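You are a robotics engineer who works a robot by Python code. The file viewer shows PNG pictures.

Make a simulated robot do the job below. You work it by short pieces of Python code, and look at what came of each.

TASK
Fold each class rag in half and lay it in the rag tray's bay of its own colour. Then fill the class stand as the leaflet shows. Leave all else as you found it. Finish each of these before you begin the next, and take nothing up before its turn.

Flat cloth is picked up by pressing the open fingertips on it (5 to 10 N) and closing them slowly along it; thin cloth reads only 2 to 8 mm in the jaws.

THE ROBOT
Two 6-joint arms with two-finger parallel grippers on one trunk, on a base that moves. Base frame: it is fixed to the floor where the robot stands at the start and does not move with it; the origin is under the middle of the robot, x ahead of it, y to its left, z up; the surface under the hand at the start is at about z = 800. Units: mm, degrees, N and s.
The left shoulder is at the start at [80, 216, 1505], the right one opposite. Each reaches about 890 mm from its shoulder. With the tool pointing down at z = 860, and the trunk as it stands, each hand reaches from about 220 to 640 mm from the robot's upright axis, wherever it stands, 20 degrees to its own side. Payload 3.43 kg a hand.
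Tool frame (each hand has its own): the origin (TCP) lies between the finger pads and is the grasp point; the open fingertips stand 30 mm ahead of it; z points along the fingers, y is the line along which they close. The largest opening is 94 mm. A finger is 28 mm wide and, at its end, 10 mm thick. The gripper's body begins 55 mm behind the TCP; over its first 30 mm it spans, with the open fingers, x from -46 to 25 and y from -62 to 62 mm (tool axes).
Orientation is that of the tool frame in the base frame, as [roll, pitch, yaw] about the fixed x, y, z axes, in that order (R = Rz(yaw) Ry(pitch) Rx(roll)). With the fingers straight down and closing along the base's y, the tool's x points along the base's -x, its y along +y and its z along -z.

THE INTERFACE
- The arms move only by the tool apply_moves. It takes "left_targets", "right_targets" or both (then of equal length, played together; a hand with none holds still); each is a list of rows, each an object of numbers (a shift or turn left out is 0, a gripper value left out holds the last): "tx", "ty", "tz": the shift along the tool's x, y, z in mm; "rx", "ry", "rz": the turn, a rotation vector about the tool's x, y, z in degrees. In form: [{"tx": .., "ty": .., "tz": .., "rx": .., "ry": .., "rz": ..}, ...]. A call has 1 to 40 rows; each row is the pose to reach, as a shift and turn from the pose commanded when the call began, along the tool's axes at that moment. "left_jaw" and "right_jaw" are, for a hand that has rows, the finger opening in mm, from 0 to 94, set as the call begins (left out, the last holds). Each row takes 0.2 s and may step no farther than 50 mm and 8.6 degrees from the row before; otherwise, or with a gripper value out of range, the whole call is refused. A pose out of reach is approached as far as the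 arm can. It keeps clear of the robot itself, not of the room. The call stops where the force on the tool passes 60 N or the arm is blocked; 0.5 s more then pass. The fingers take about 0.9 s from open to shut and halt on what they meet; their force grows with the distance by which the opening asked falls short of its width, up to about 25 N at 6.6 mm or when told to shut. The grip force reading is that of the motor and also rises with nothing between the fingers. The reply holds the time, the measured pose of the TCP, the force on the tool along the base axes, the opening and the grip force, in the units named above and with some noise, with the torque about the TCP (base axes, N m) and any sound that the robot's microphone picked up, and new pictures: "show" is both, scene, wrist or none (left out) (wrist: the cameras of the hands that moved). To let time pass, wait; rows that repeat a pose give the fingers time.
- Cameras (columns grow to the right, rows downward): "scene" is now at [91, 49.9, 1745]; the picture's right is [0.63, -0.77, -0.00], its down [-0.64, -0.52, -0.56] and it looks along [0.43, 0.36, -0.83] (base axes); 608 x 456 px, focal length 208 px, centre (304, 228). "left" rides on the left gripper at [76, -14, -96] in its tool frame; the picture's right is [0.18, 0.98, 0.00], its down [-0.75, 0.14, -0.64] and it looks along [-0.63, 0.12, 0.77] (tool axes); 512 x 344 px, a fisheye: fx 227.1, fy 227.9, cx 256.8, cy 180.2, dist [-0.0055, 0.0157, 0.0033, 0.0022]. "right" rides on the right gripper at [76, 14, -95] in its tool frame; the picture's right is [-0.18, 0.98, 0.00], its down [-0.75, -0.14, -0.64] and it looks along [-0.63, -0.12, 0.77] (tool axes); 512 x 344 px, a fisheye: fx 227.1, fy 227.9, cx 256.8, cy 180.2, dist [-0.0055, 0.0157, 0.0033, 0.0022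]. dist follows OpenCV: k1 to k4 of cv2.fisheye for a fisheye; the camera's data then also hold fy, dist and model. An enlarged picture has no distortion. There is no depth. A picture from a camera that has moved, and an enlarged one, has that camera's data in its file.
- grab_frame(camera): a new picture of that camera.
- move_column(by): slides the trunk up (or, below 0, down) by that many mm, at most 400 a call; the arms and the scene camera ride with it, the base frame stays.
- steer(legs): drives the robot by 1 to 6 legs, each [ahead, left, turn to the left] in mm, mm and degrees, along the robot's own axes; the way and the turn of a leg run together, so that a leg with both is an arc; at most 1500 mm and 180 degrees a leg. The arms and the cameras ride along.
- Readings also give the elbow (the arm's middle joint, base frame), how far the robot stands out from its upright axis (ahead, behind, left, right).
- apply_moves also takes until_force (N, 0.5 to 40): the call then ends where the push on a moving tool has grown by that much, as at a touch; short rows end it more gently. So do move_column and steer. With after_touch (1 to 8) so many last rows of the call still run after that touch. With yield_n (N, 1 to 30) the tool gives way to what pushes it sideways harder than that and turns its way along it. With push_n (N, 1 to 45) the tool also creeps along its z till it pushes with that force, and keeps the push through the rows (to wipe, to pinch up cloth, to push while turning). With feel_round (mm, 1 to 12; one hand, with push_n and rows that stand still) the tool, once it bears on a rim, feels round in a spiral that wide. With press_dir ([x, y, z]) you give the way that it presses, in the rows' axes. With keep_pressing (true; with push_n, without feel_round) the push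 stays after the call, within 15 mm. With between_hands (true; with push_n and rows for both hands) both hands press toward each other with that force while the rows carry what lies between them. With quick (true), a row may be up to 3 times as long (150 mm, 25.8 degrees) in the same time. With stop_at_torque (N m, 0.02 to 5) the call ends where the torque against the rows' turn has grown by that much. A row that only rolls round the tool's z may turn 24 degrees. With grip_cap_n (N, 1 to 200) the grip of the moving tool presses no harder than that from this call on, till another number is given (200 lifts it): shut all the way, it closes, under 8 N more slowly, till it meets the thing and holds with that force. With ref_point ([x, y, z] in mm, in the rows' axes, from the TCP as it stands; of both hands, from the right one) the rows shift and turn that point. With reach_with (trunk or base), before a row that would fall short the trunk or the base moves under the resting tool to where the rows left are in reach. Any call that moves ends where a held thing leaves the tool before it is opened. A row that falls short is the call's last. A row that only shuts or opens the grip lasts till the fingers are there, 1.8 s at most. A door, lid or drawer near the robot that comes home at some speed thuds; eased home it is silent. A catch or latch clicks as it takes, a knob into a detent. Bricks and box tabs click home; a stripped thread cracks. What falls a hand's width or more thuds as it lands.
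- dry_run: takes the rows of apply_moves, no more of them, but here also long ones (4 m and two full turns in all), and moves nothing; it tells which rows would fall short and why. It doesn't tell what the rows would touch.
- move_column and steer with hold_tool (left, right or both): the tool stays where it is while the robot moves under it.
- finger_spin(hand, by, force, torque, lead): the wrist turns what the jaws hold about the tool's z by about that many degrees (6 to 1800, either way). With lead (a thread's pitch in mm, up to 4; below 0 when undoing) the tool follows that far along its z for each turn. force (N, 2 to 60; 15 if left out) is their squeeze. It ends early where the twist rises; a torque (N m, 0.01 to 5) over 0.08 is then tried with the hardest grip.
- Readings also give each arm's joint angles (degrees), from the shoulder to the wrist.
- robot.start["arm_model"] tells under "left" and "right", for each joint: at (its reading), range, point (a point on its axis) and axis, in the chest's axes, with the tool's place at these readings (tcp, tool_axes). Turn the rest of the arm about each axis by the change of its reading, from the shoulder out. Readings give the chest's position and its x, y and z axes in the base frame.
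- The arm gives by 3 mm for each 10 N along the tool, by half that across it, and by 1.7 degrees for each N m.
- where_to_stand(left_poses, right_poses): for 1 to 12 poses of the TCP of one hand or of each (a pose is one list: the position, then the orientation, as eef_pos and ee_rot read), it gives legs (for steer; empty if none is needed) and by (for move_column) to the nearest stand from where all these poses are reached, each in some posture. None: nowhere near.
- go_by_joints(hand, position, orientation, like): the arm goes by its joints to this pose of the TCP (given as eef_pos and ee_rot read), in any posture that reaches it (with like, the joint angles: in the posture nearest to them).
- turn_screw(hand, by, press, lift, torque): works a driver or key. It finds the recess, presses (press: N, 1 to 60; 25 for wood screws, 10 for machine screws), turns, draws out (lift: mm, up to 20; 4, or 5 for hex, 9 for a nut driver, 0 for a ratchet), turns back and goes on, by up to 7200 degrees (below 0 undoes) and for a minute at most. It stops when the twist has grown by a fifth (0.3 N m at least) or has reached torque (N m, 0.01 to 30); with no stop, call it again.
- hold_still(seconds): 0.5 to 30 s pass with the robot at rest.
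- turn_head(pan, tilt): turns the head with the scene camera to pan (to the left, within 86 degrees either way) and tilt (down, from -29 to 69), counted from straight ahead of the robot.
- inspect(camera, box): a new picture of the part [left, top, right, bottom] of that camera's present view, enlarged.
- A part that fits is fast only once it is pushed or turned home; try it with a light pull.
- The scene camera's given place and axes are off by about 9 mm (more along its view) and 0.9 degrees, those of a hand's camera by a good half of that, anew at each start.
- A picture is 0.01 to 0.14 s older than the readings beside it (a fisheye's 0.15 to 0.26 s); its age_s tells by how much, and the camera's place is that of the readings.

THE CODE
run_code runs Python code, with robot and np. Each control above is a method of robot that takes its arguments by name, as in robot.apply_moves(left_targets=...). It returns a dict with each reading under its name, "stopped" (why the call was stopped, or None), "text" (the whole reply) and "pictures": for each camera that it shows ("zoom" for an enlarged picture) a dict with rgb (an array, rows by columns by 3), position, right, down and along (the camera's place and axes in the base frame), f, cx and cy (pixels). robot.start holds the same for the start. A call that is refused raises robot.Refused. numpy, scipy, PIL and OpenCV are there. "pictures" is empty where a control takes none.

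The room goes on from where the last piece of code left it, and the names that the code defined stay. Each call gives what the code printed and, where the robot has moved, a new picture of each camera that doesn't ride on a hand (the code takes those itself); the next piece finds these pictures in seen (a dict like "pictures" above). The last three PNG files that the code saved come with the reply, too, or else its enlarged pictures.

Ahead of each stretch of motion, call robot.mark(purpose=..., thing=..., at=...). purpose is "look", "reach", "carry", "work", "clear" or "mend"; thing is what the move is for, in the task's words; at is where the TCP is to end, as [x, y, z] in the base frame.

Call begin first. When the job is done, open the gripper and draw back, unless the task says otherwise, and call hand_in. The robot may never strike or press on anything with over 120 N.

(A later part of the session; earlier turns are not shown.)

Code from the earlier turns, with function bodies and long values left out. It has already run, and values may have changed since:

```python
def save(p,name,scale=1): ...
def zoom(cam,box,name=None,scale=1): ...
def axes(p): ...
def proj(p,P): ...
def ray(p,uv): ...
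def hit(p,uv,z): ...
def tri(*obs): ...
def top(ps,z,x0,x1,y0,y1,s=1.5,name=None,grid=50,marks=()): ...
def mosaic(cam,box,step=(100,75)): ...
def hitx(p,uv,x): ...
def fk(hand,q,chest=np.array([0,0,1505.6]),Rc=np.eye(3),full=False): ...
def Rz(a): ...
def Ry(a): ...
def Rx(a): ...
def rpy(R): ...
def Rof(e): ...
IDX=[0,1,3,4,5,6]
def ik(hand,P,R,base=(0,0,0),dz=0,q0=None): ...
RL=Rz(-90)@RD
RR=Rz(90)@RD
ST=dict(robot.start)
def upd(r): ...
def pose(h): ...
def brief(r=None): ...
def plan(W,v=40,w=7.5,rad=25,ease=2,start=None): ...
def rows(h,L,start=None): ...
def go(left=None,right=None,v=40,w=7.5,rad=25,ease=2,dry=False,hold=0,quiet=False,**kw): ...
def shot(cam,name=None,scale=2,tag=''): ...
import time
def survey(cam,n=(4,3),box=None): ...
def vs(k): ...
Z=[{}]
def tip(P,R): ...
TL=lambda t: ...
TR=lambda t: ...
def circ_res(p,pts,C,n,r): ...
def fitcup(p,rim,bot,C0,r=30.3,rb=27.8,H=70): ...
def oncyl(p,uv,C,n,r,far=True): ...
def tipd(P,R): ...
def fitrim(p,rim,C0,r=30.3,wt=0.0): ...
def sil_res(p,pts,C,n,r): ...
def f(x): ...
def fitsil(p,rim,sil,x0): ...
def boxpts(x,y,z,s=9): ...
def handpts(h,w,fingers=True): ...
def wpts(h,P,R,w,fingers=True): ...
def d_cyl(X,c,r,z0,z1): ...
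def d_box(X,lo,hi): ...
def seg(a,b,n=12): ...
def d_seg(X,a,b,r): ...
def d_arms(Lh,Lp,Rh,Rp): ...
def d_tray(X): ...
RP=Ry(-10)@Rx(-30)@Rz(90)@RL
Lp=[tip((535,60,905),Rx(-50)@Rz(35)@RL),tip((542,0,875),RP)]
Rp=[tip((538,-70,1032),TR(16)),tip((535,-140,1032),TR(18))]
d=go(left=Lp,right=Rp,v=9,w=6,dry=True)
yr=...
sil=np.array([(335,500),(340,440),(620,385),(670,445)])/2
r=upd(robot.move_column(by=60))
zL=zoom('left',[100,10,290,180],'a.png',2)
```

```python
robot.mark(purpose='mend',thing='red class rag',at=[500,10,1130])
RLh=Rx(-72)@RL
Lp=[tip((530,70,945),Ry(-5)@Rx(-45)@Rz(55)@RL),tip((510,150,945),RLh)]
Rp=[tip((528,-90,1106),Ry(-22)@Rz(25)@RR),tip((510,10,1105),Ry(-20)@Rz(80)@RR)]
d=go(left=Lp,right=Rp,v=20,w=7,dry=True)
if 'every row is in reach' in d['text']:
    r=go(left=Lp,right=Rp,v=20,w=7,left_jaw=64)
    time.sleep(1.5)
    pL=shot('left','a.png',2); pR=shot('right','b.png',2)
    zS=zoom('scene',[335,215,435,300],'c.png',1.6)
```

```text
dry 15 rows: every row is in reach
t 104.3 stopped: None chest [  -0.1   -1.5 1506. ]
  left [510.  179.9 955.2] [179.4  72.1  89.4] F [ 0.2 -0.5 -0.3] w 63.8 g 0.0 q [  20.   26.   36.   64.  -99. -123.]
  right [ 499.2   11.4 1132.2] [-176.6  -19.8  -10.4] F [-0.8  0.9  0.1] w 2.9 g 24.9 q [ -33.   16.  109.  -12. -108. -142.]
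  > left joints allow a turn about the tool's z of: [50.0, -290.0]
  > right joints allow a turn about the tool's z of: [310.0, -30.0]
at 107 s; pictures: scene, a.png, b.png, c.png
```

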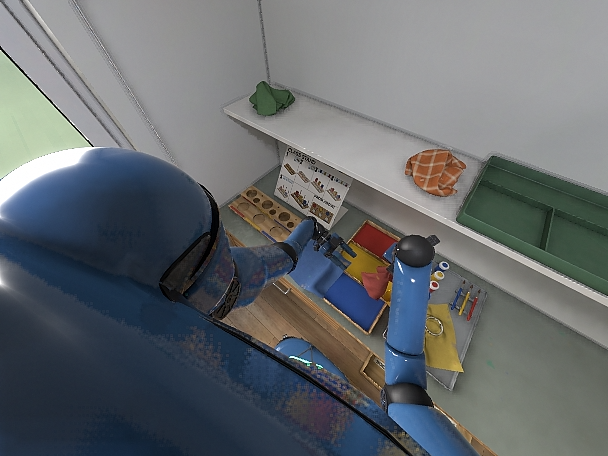

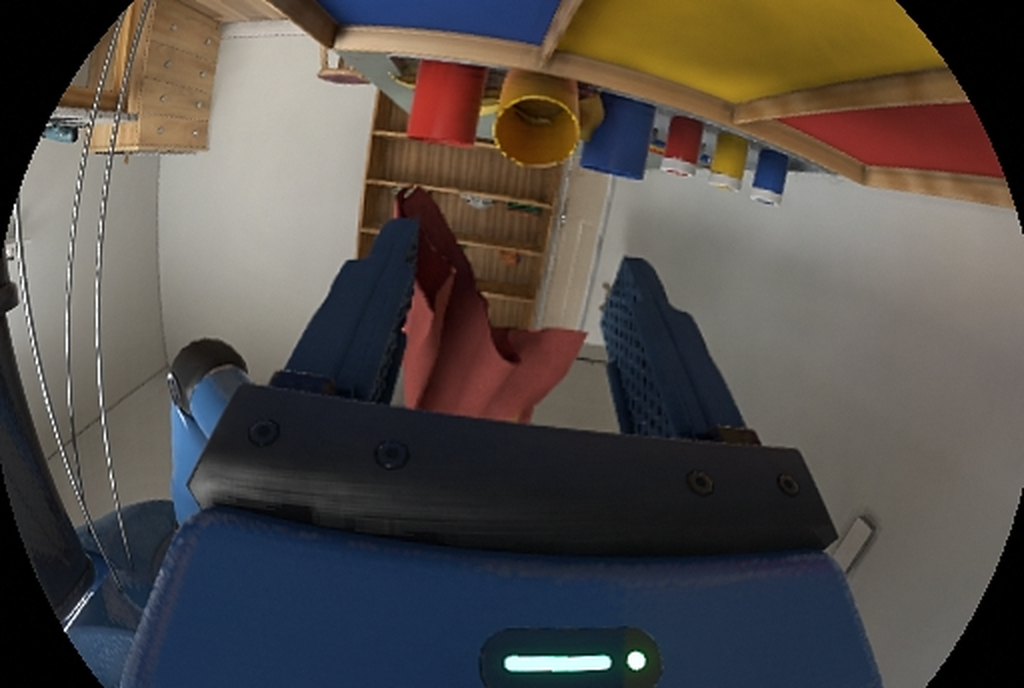

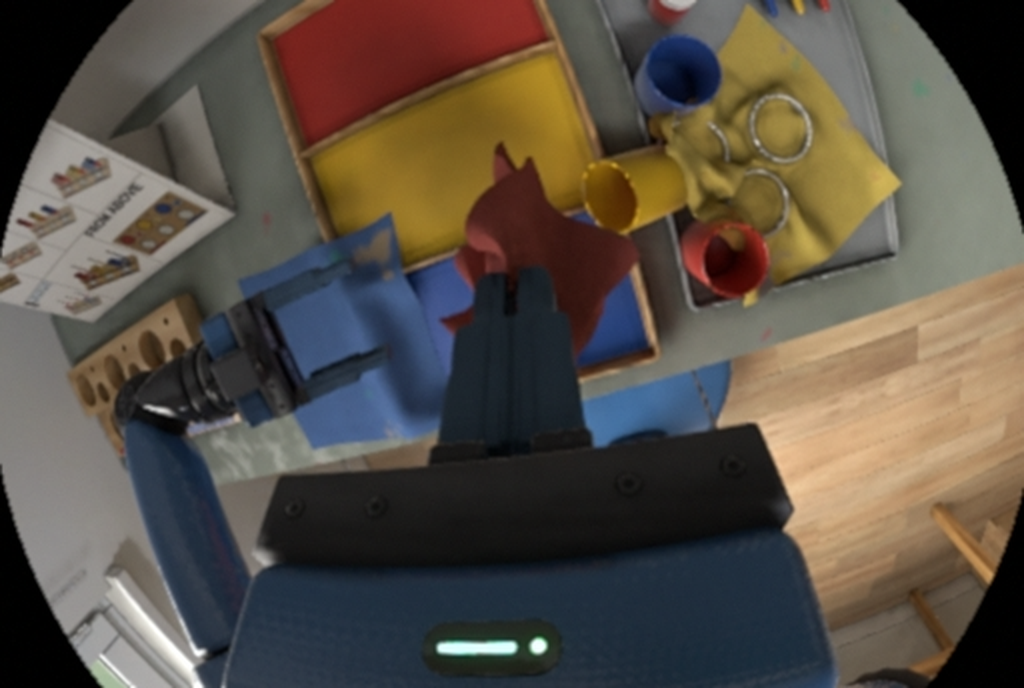

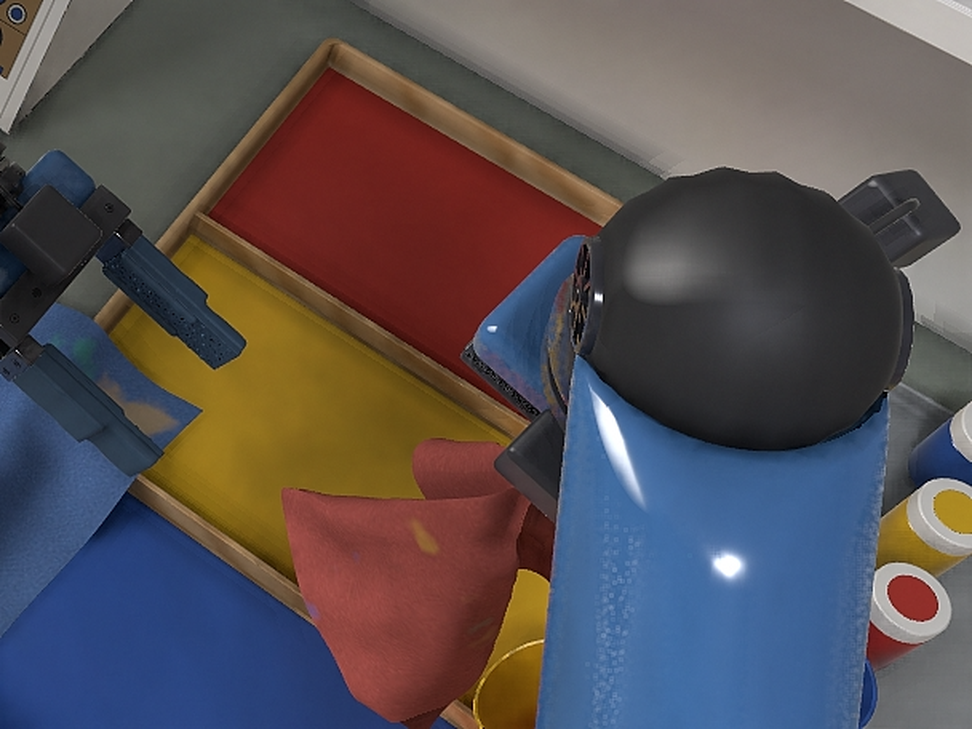

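```python
zL=zoom('left',[180,80,310,215],'a.png',2)
zR=zoom('right',[200,110,270,185],'b.png',1.5)
X,e=tri((zS,(283/1.6,490/1.6)),(pR,(443/2,322/2))); print(X,e, proj(zL,X)*2)
```

```text
[482.   81.3 971.6] [5.262714298304861, 5.26271429830491] [343.9 569.9]
at 107 s; pictures: a.png, b.png
```

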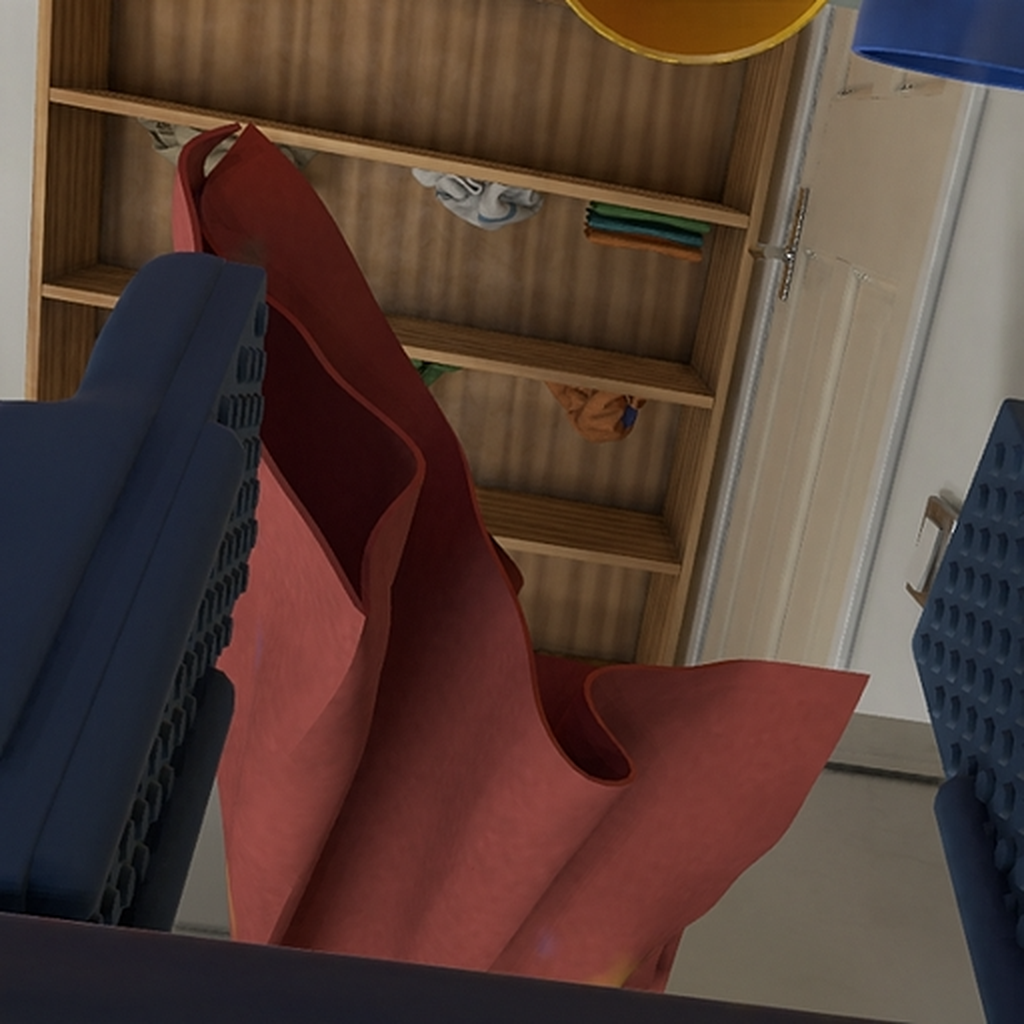

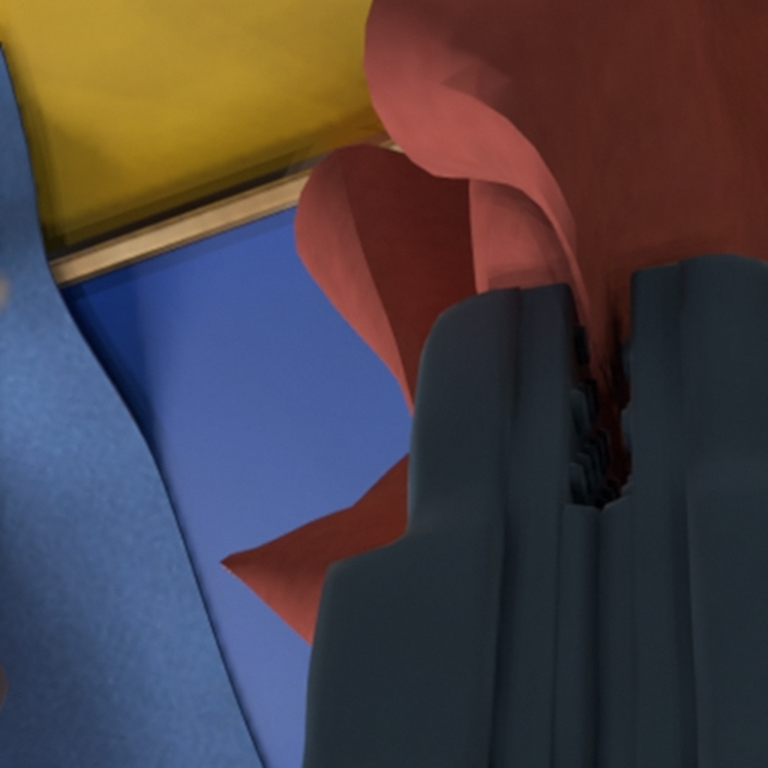

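```python
XF,e=tri((zL,(363/2,613/2)),(zR,(221/1.5,563/1.5))); print('fold end',XF,e, proj(zS,XF)*1.6)
print(tri((zL,(363/2,613/2)),(zS,(283/1.6,490/1.6))))
print('spot',tri((zL,(225/2,260/2)),(zS,(313/1.6,610/1.6))),'yellow spot')
print('corner',tri((zL,(245/2,123/2)),(zS,(420/1.6,729/1.6))))
print(pose('right'),zL['position'])
```

```text
fold end [484.1  91.8 974.6] [1.846449265754553, 1.8464492657544802] [261.4 459.9]
(array([481.4,  77. , 976.6]), [4.27043171758363, 4.270431717583554])
spot (array([454.8,  37.1, 937.6]), [0.7096499126482906, 0.7096499126481678]) yellow spot
corner (array([445.9, -28.5, 919. ]), [0.7980538441910763, 0.798053844190941])
(array([ 499.2,   11.4, 1132.2]), array([[ 0.9, -0.2,  0.3],
       [-0.2, -1. , -0. ],
       [ 0.3, -0.1, -0.9]])) [496.5 295.3 911.6]
at 107 s; pictures: none, as the robot has not moved
```

```python
def frame(z,y):
    z=np.array(z,float);z/=np.linalg.norm(z);y=np.array(y,float);y-=z*(y@z);y/=np.linalg.norm(y);return np.c_[np.cross(y,z),y,z]
RG=frame((-0.2,-0.86,-0.47),(0.97,-0.22,0))
TG=XF-16*RG[:,0]+27*RG[:,2]; print(TG,RG)
r=go(left=[tip(TG-45*RG[:,2],RG)],v=25,left_jaw=44)
zL=zoom('left',[190,70,340,215],'a.png',2)
zR=zoom('right',[170,100,280,215],'b.png',1.5)
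zS=zoom('scene',[335,235,415,300],'c.png',1.6)
print(proj(zL,XF)*2,proj(zR,XF)*1.5)
```

```text
[477.1  61.3 976. ] [[ 0.1  1.  -0.2]
 [ 0.5 -0.2 -0.9]
 [-0.9 -0.  -0.5]]
t 108.2 stopped: None chest [  -0.4   -1.6 1506. ]
  left [ 492.9  125.5 1009.6] [-179.    62.    77.8] F [-0.1  0.1  0.1] w 43.7 g 0.1 q [  11.   18.   66.   58. -108. -106.]
  right [ 498.9   11.1 1132.5] [-176.5  -19.8  -10.6] F [ 0.5 -0.7  0.3] w 2.9 g 24.9 q [ -33.   16.  110.  -12. -109. -142.]
  > left joints allow a turn about the tool's z of: [60.0, -270.0]
[485.4 384.7] [355.6 433.5]
at 108 s; pictures: scene, a.png, b.png, c.png
```

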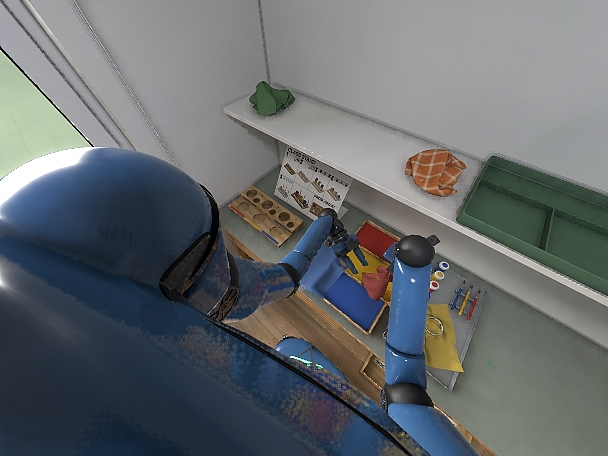

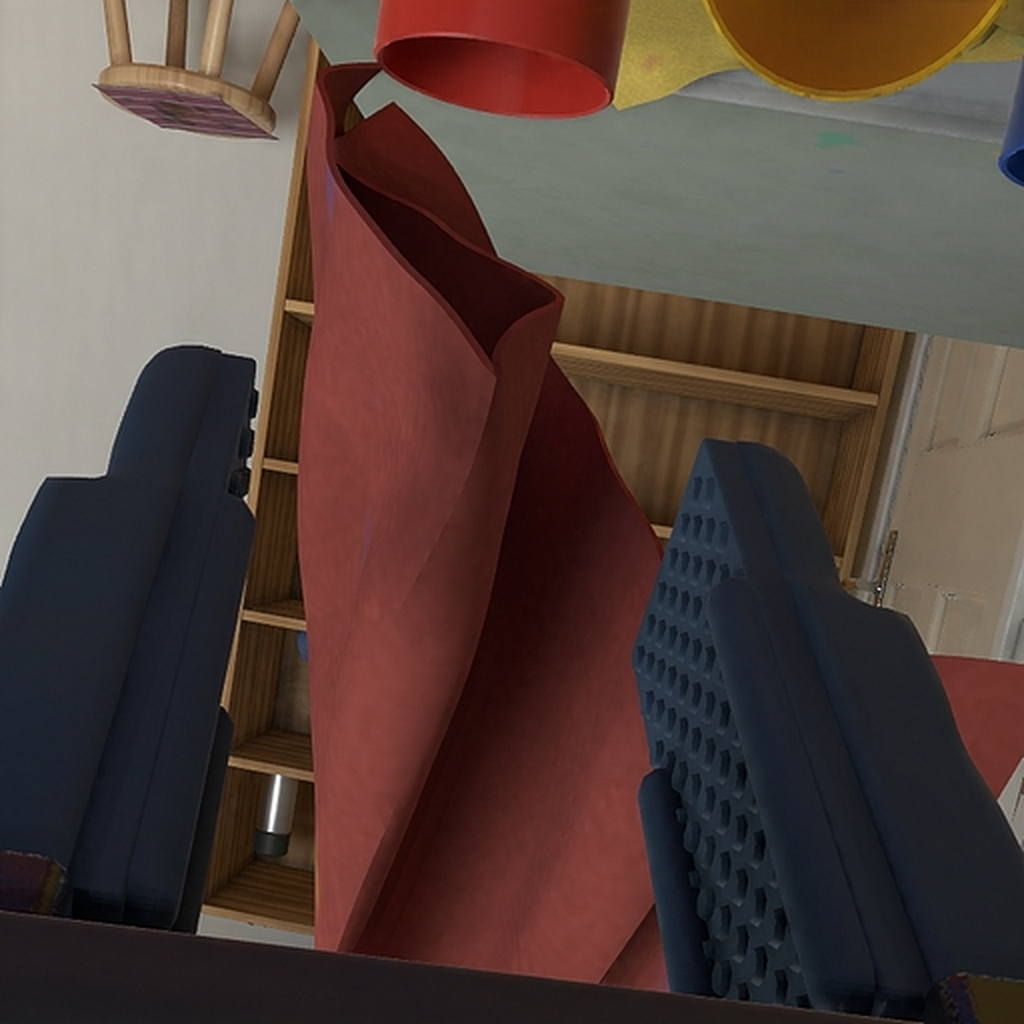

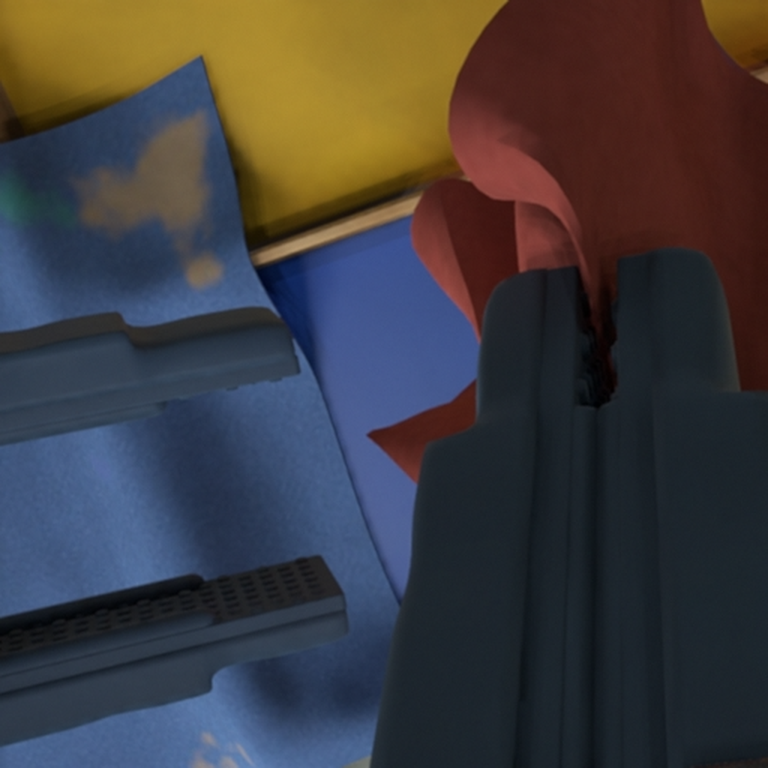

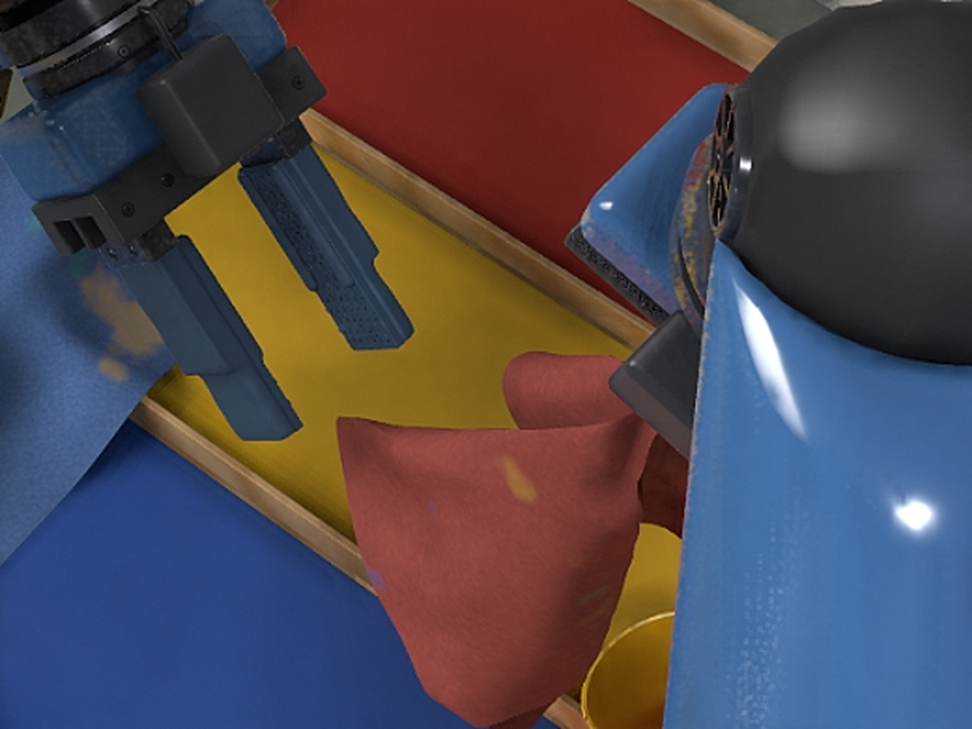

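```python
XF,e=tri((zL,(492/2,372/2)),(zR,(367/1.5,434/1.5))); print(XF,e)
TG=XF-14*RG[:,0]+28*RG[:,2]
robot.mark(purpose='mend',thing='red class rag',at=tip(TG,RG)[0].round().tolist())
r=go(left=[tip(TG,RG)],v=14,quiet=True)
zL=zoom('left',[190,70,340,215],'a.png',1.5)
r=upd(robot.apply_moves(left_targets=Z*5,left_jaw=0,grip_cap_n=15)); brief(r)
zL=zoom('left',[170,40,350,215],'b.png',1.5)
zS=zoom('scene',[335,235,415,300],'c.png',1.6)
```

```text
[483.7  90.  973.1] [0.6860411032655425, 0.6860411032654247]
t 112.3 stopped: None chest [  -0.2   -1.5 1506. ]
  left [482.1  85.6 986.3] [179.6  62.   76.7] F [-0.1 -0.5 -0.1] w 6.4 g 16.8 q [   6.   16.   65.   59. -102. -107.]
  right [ 499.    11.2 1132.5] [-176.5  -19.8  -10.6] F [-0.5 -0.1 -0.5] w 2.9 g 24.9 q [ -33.   16.  110.  -12. -108. -142.]
  > left joints allow a turn about the tool's z of: [60.0, -280.0]
at 113 s; pictures: scene, a.png, b.png, c.png
```

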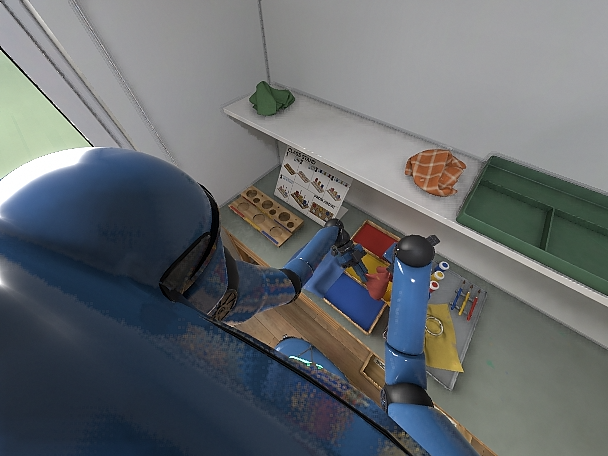

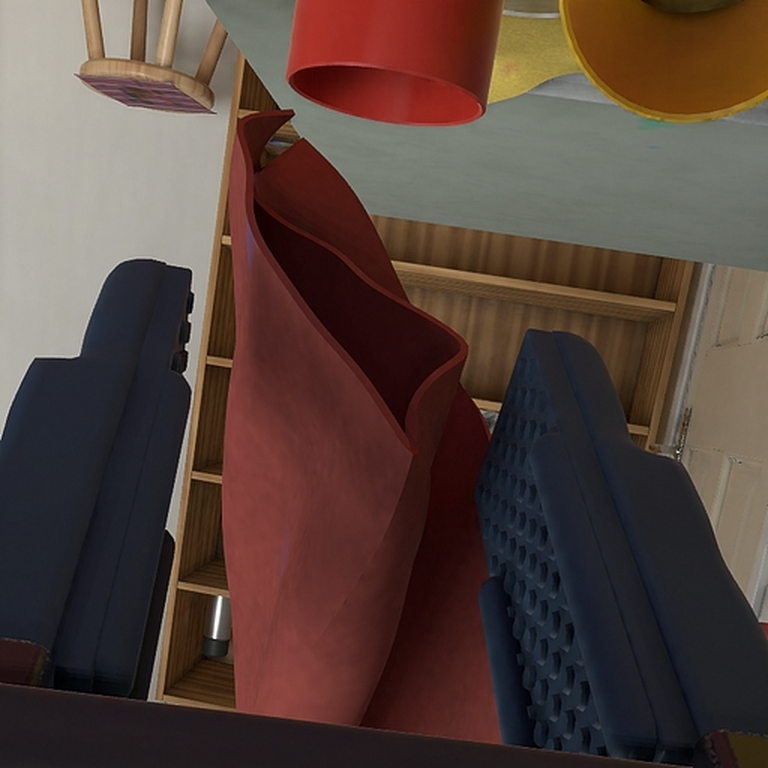

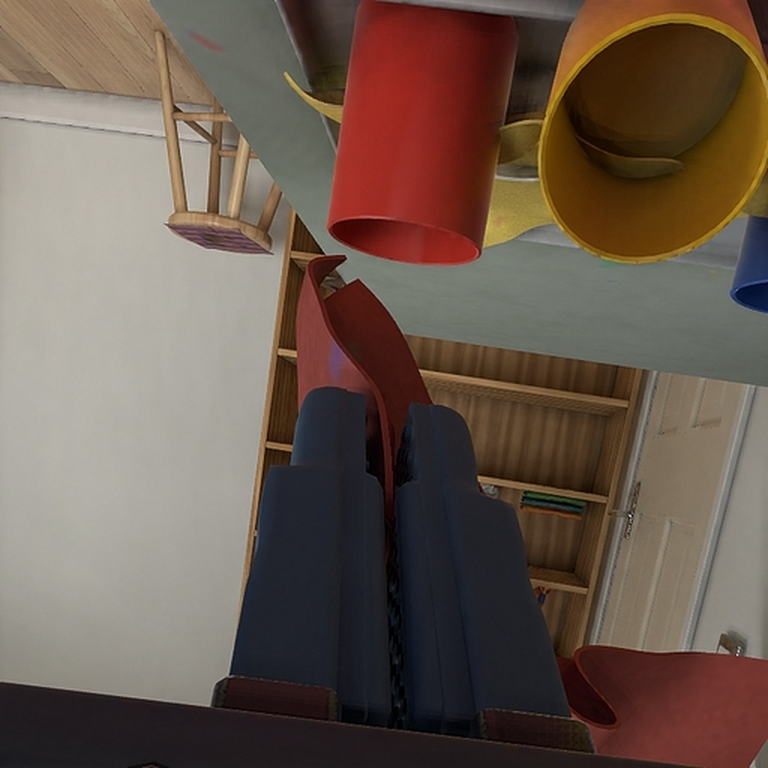

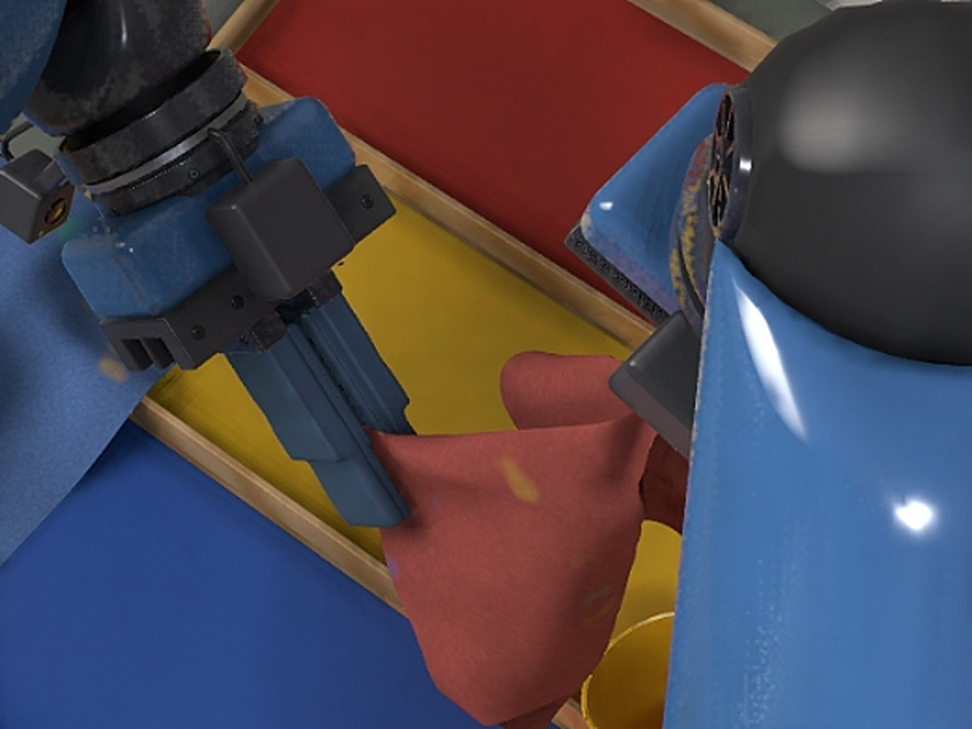

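```python
robot.mark(purpose='carry',thing='red class rag',at=[583,117,1155])
Lp=[tip((530,145,1040),Ry(-15)@Rx(-32)@RL),tip((595,200,1130),TL(35))]
Rp=[tip((548,25,1122),Ry(-28)@Rz(38)@RR),tip((595,36,1130),TR(35))]
d=go(left=Lp,right=Rp,v=25,w=7,dry=True)
if 'every row is in reach' in d['text']:
    r=go(left=Lp,right=Rp,v=25,w=7)
    time.sleep(1.0)
    pL=shot('left','a.png',2); pR=shot('right','b.png',2)
    zS=zoom('scene',[345,190,465,290],'c.png',1.6)
```

```text
dry 14 rows: every row is in reach
t 116.0 stopped: None chest [  -0.3   -1.5 1506. ]
  left [ 579.1  198.7 1156.3] [145.    0.   89.9] F [-0.1  0.4 -0.5] w 6.4 g 17.5 q [ -2.  11. 116.  -1. -93. -88.]
  right [ 578.7   35.3 1154.4] [-144.9   -0.1  -89.9] F [0.1 0.3 0.5] w 2.9 g 25.0 q [-34.  22. 101. -18. -92. -62.]
  > left joints allow a turn about the tool's z of: [80.0, -260.0]
  > right joints allow a turn about the tool's z of: [230.0, -110.0]
at 116 s; pictures: scene, a.png, b.png, c.png
```

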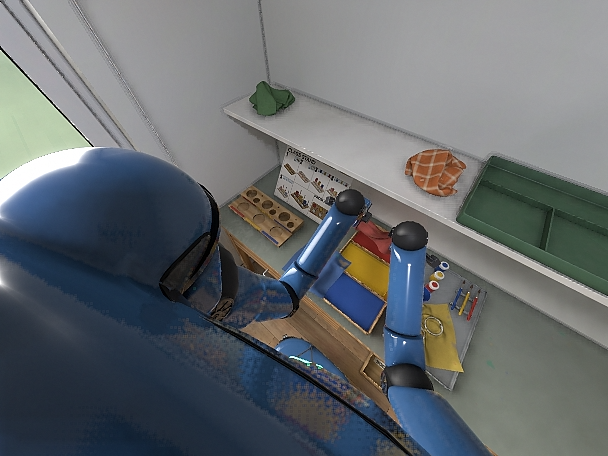

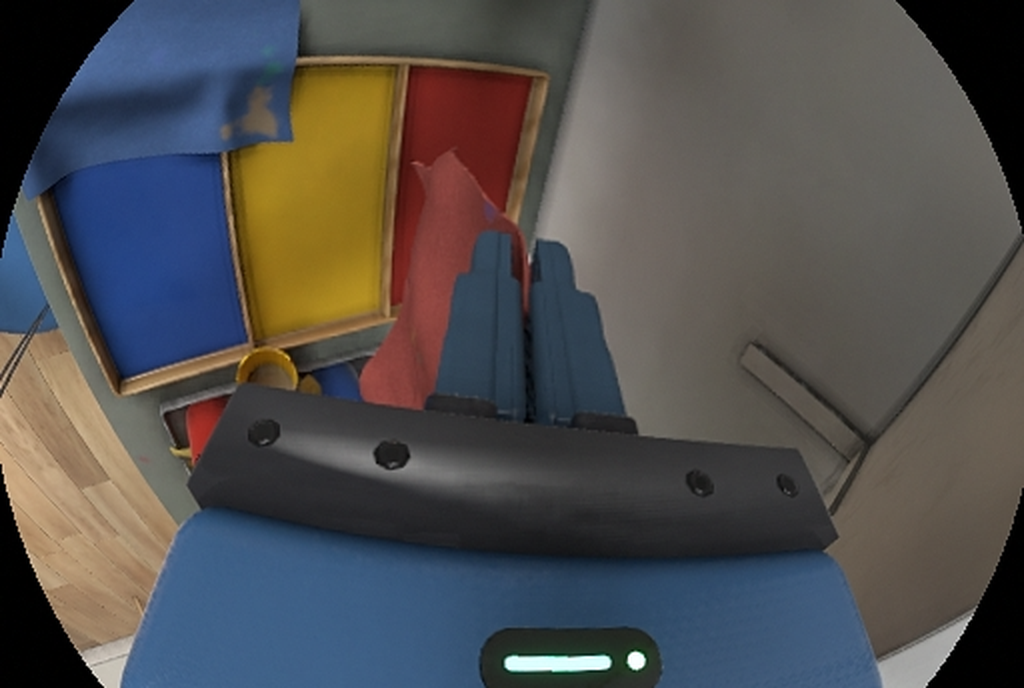

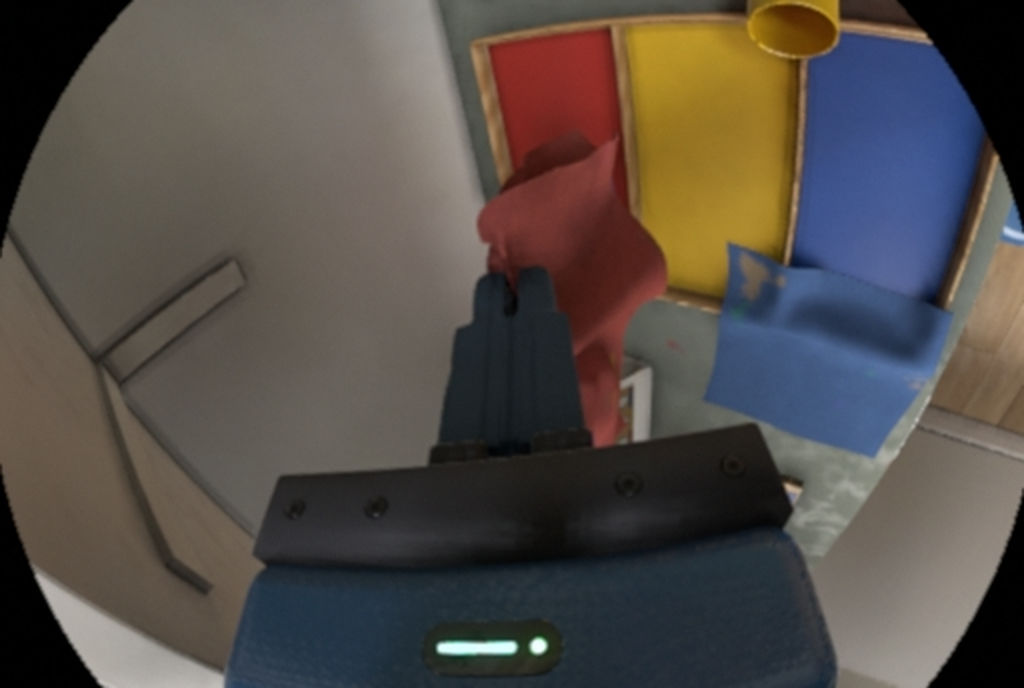

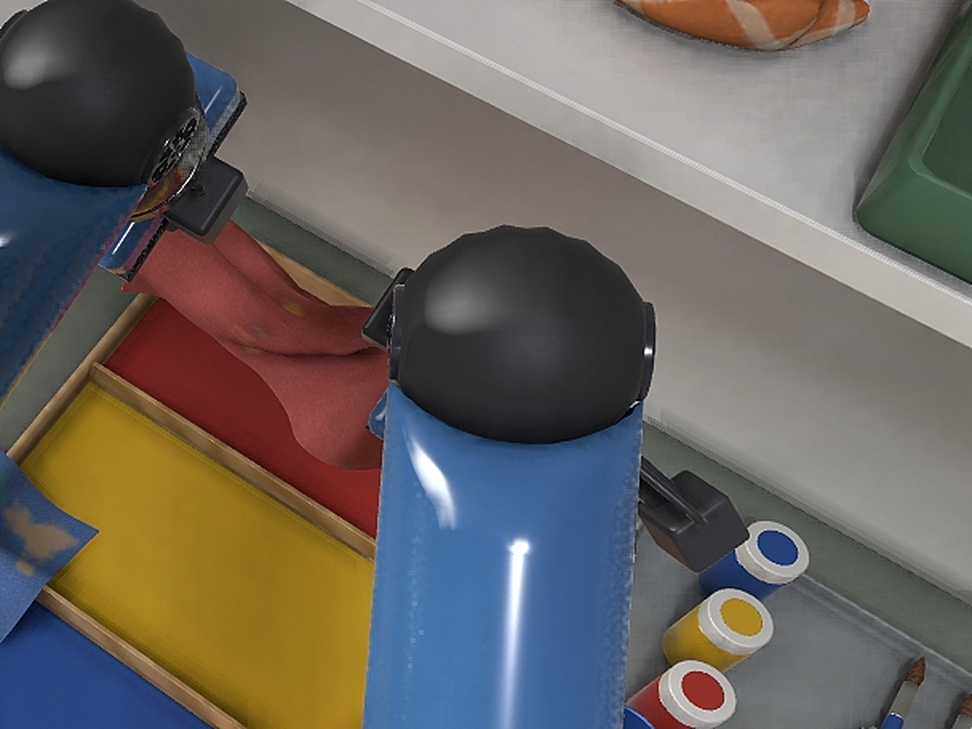

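```python
P,R=pose('right')
r=go(right=[(P+[0,-36,0],R)],v=3,ease=0,until_force=1.8)
zL=zoom('left',[160,50,330,215],'a.png',1.6); zR=zoom('right',[200,40,370,225],'b.png',1.6)
zS=zoom('scene',[345,205,425,270],'c.png',1.6)
```

```text
t 117.8 stopped: stopped in row 6 (right hand): the force on the tool changed by as much as was asked; the commanded pose now lies on the row's line, as far along as the tool got chest [  -0.2   -1.3 1506. ]
  left [ 578.4  200.1 1154.9] [145.    0.1  89.9] F [ 0.3 -1.8  0.1] w 6.4 g 16.2 q [ -2.  11. 116.  -1. -93. -88.]
  right [ 578.8   23.9 1154.9] [-144.9   -0.2  -89.9] F [-0.3  2.1  0.2] w 2.9 g 24.9 q [-32.  21. 102. -18. -92. -64.]
  > right joints allow a turn about the tool's z of: [230.0, -100.0]
  > stopped in row 6 (right hand): the force on the tool changed by as much as was asked; the commanded pose now lies on the row's line, as far along as the tool got
at 118 s; pictures: scene, a.png, b.png, c.png
```

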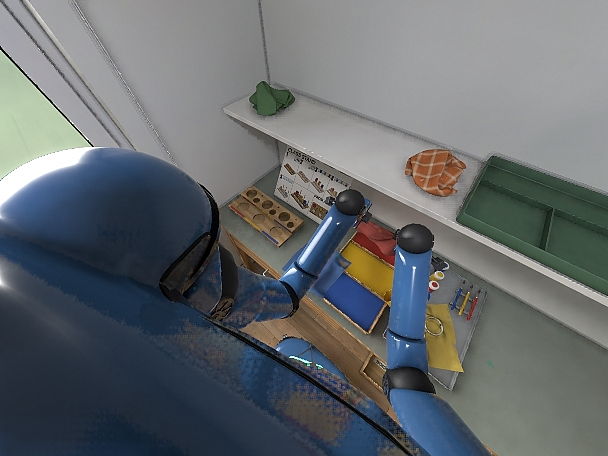

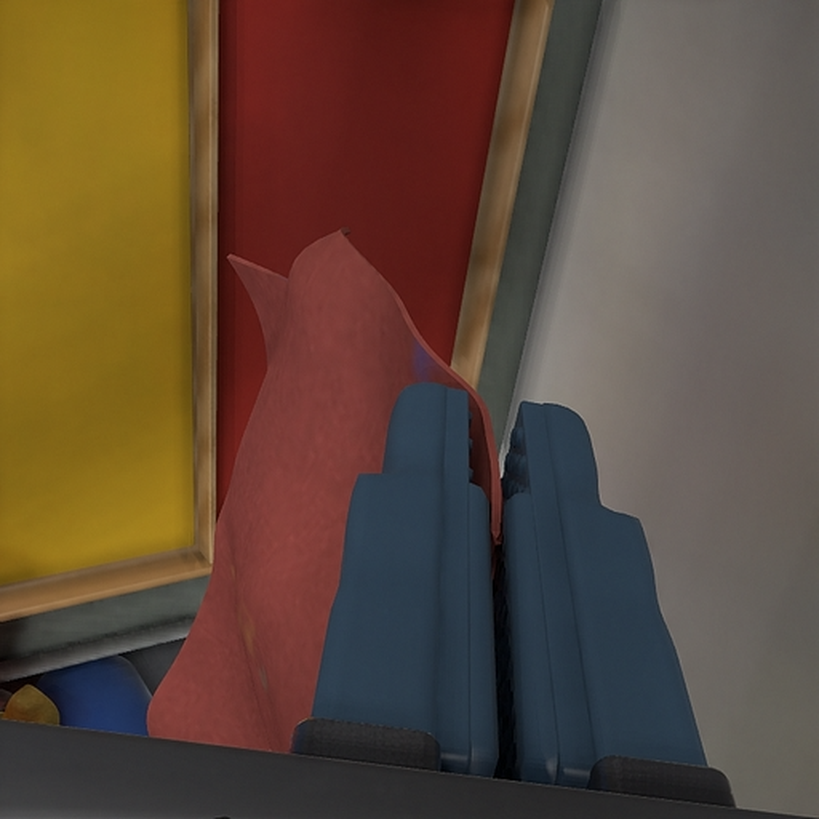

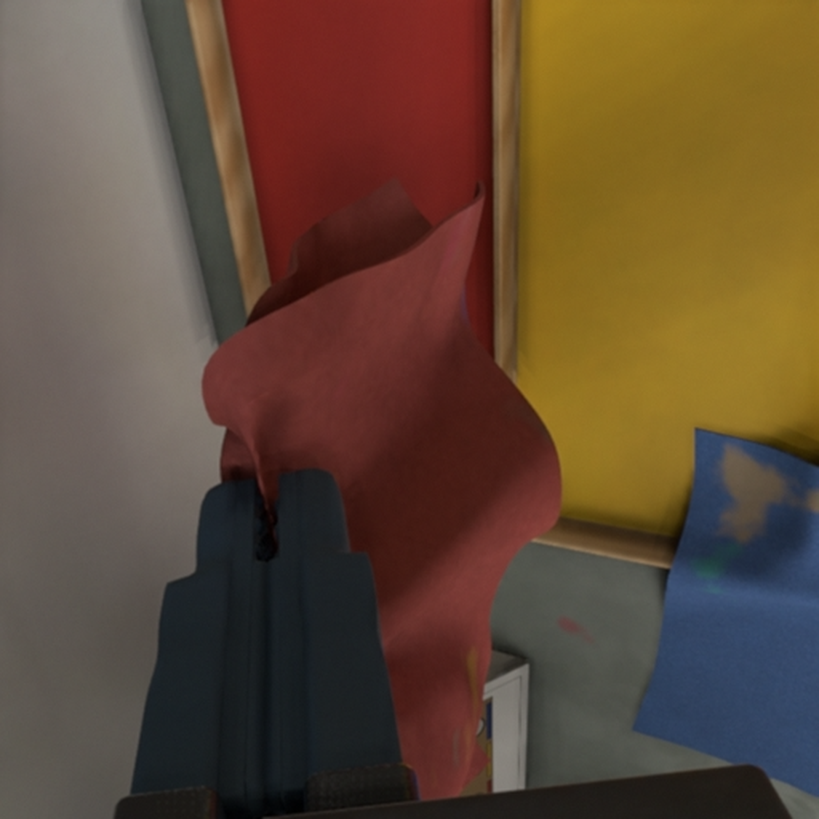

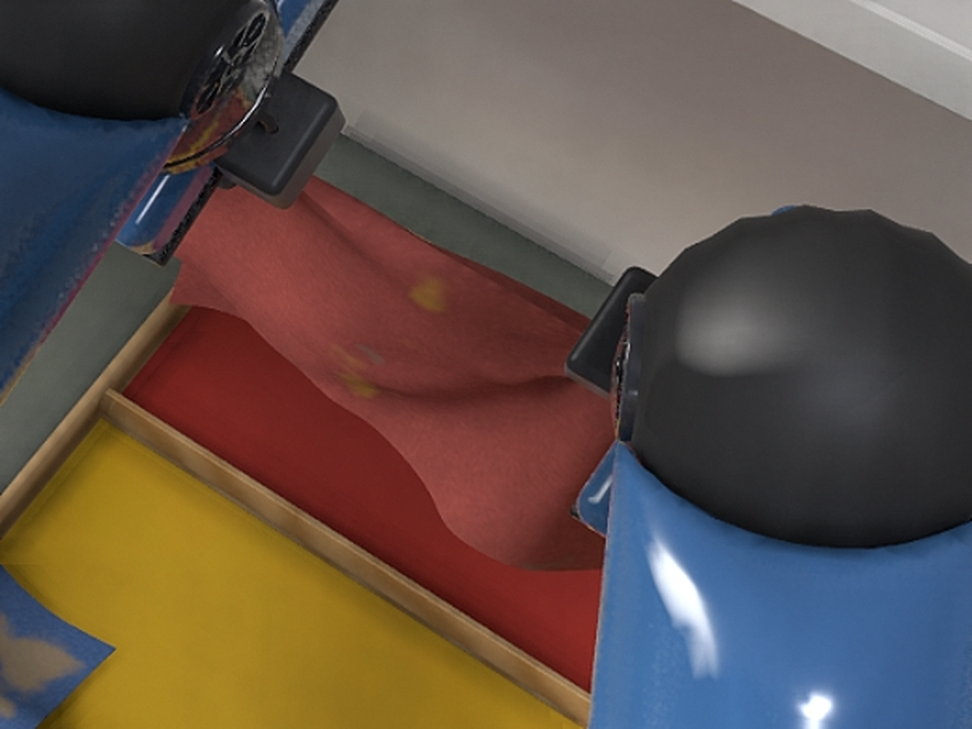

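```python
robot.mark(purpose='carry',thing='red class rag',at=[790,112,960])
r=upd(robot.move_column(by=-185)); brief(r)
dz=ST['chest position'][2]-1505.6
for x,z,t in [(800,950,45),(815,950,48),(830,935,50),(830,915,50),(780,870,45),(725,828,42)]:
    print(x,z,[ (ik(h,*tip((x,y,z),R),dz=dz)[0][IDX].round(),round(ik(h,*tip((x,y,z),R),dz=dz)[1])) for h,y,R in(('left',200,TL(t)),('right',27,Ry(-t)@Rx(-15)@RR),('right',27,Ry(-t)@RR))])
```

```text
t 121.2 stopped: None chest [  -0.5    0.  1320.9]
  left [578.  199.6 970.1] [145.    0.1  89.9] F [ 0.2 -0.6  0.6] w 6.4 g 16.9 q [ -2.  11. 116.  -1. -93. -88.]
  right [579.6  23.7 969.8] [-144.9   -0.2  -89.9] F [ 0.6  0.  -0.2] w 2.9 g 25.0 q [-32.  21. 102. -18. -92. -64.]
800 950 [(array([ -2.,  36.,  73.,  -1., -64., -88.]), 0), (array([-28.,  55.,  35., -39., -62., -45.]), 0), (array([-24.,  46.,  55., -19., -59., -63.]), 0)]
815 950 [(array([ -2.,  37.,  70.,  -1., -59., -88.]), 0), (array([-28.,  59.,  26., -43., -56., -39.]), 0), (array([-23.,  47.,  50., -21., -54., -61.]), 0)]
830 935 [(array([ -2.,  38.,  64.,  -2., -52., -88.]), 0), (array([-28.,  64.,  12., -50., -47., -30.]), 9), (array([-23.,  50.,  41., -25., -46., -57.]), 0)]
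830 915 [(array([ -2.,  38.,  61.,  -2., -48., -88.]), 0), (array([-28.,  62.,  12., -51., -46., -29.]), 16), (array([-23.,  51.,  36., -27., -42., -54.]), 0)]
780 870 [(array([ -2.,  30.,  68.,  -1., -53., -88.]), 0), (array([-29.,  59.,  12., -48., -49., -29.]), 0), (array([-24.,  42.,  48., -23., -49., -57.]), 0)]
725 828 [(array([ -2.,  22.,  76.,  -1., -55., -88.]), 0), (array([-32.,  42.,  40., -40., -59., -39.]), 0), (array([-26.,  33.,  58., -22., -54., -57.]), 0)]
at 121 s; pictures: scene
```

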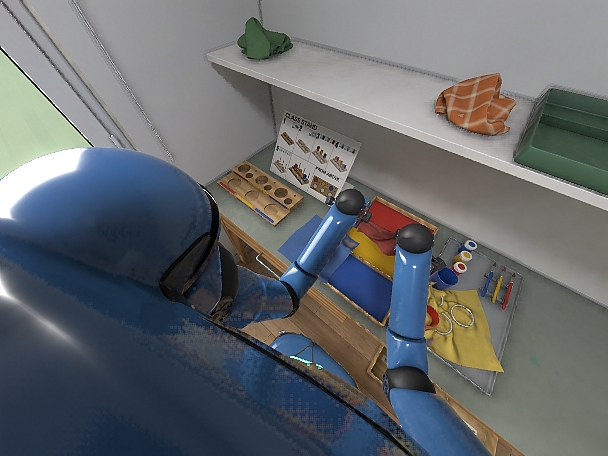

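```python
RRf=lambda t,ro=-8:Ry(-t)@Rx(ro)@RR
Lp=[tip((814,201,942),TL(48))]; Rp=[tip((814,27,942),RRf(48))]
r=go(left=Lp,right=Rp,v=28,ease=3)
time.sleep(1.0)
pL=shot('left','a.png',2); pR=shot('right','b.png',2)
zS=zoom('scene',[350,170,460,260],'c.png',1.6)
```

```text
t 124.6 stopped: None chest [  -0.1    0.1 1320.9]
  left [793.4 202.  965. ] [132.2  -0.1  89.8] F [ 0.3  0.5 -0.3] w 6.4 g 16.6 q [ -1.  36.  70.  -1. -58. -89.]
  right [790.8  30.6 962.8] [-131.8   -4.9  -96.3] F [-1.   0.3  0.6] w 2.9 g 25.1 q [-26.  51.  42. -33. -56. -50.]
  > left joints allow a turn about the tool's z of: [80.0, -260.0]
  > right joints allow a turn about the tool's z of: [220.0, -120.0]
at 125 s; pictures: scene, a.png, b.png, c.png
```

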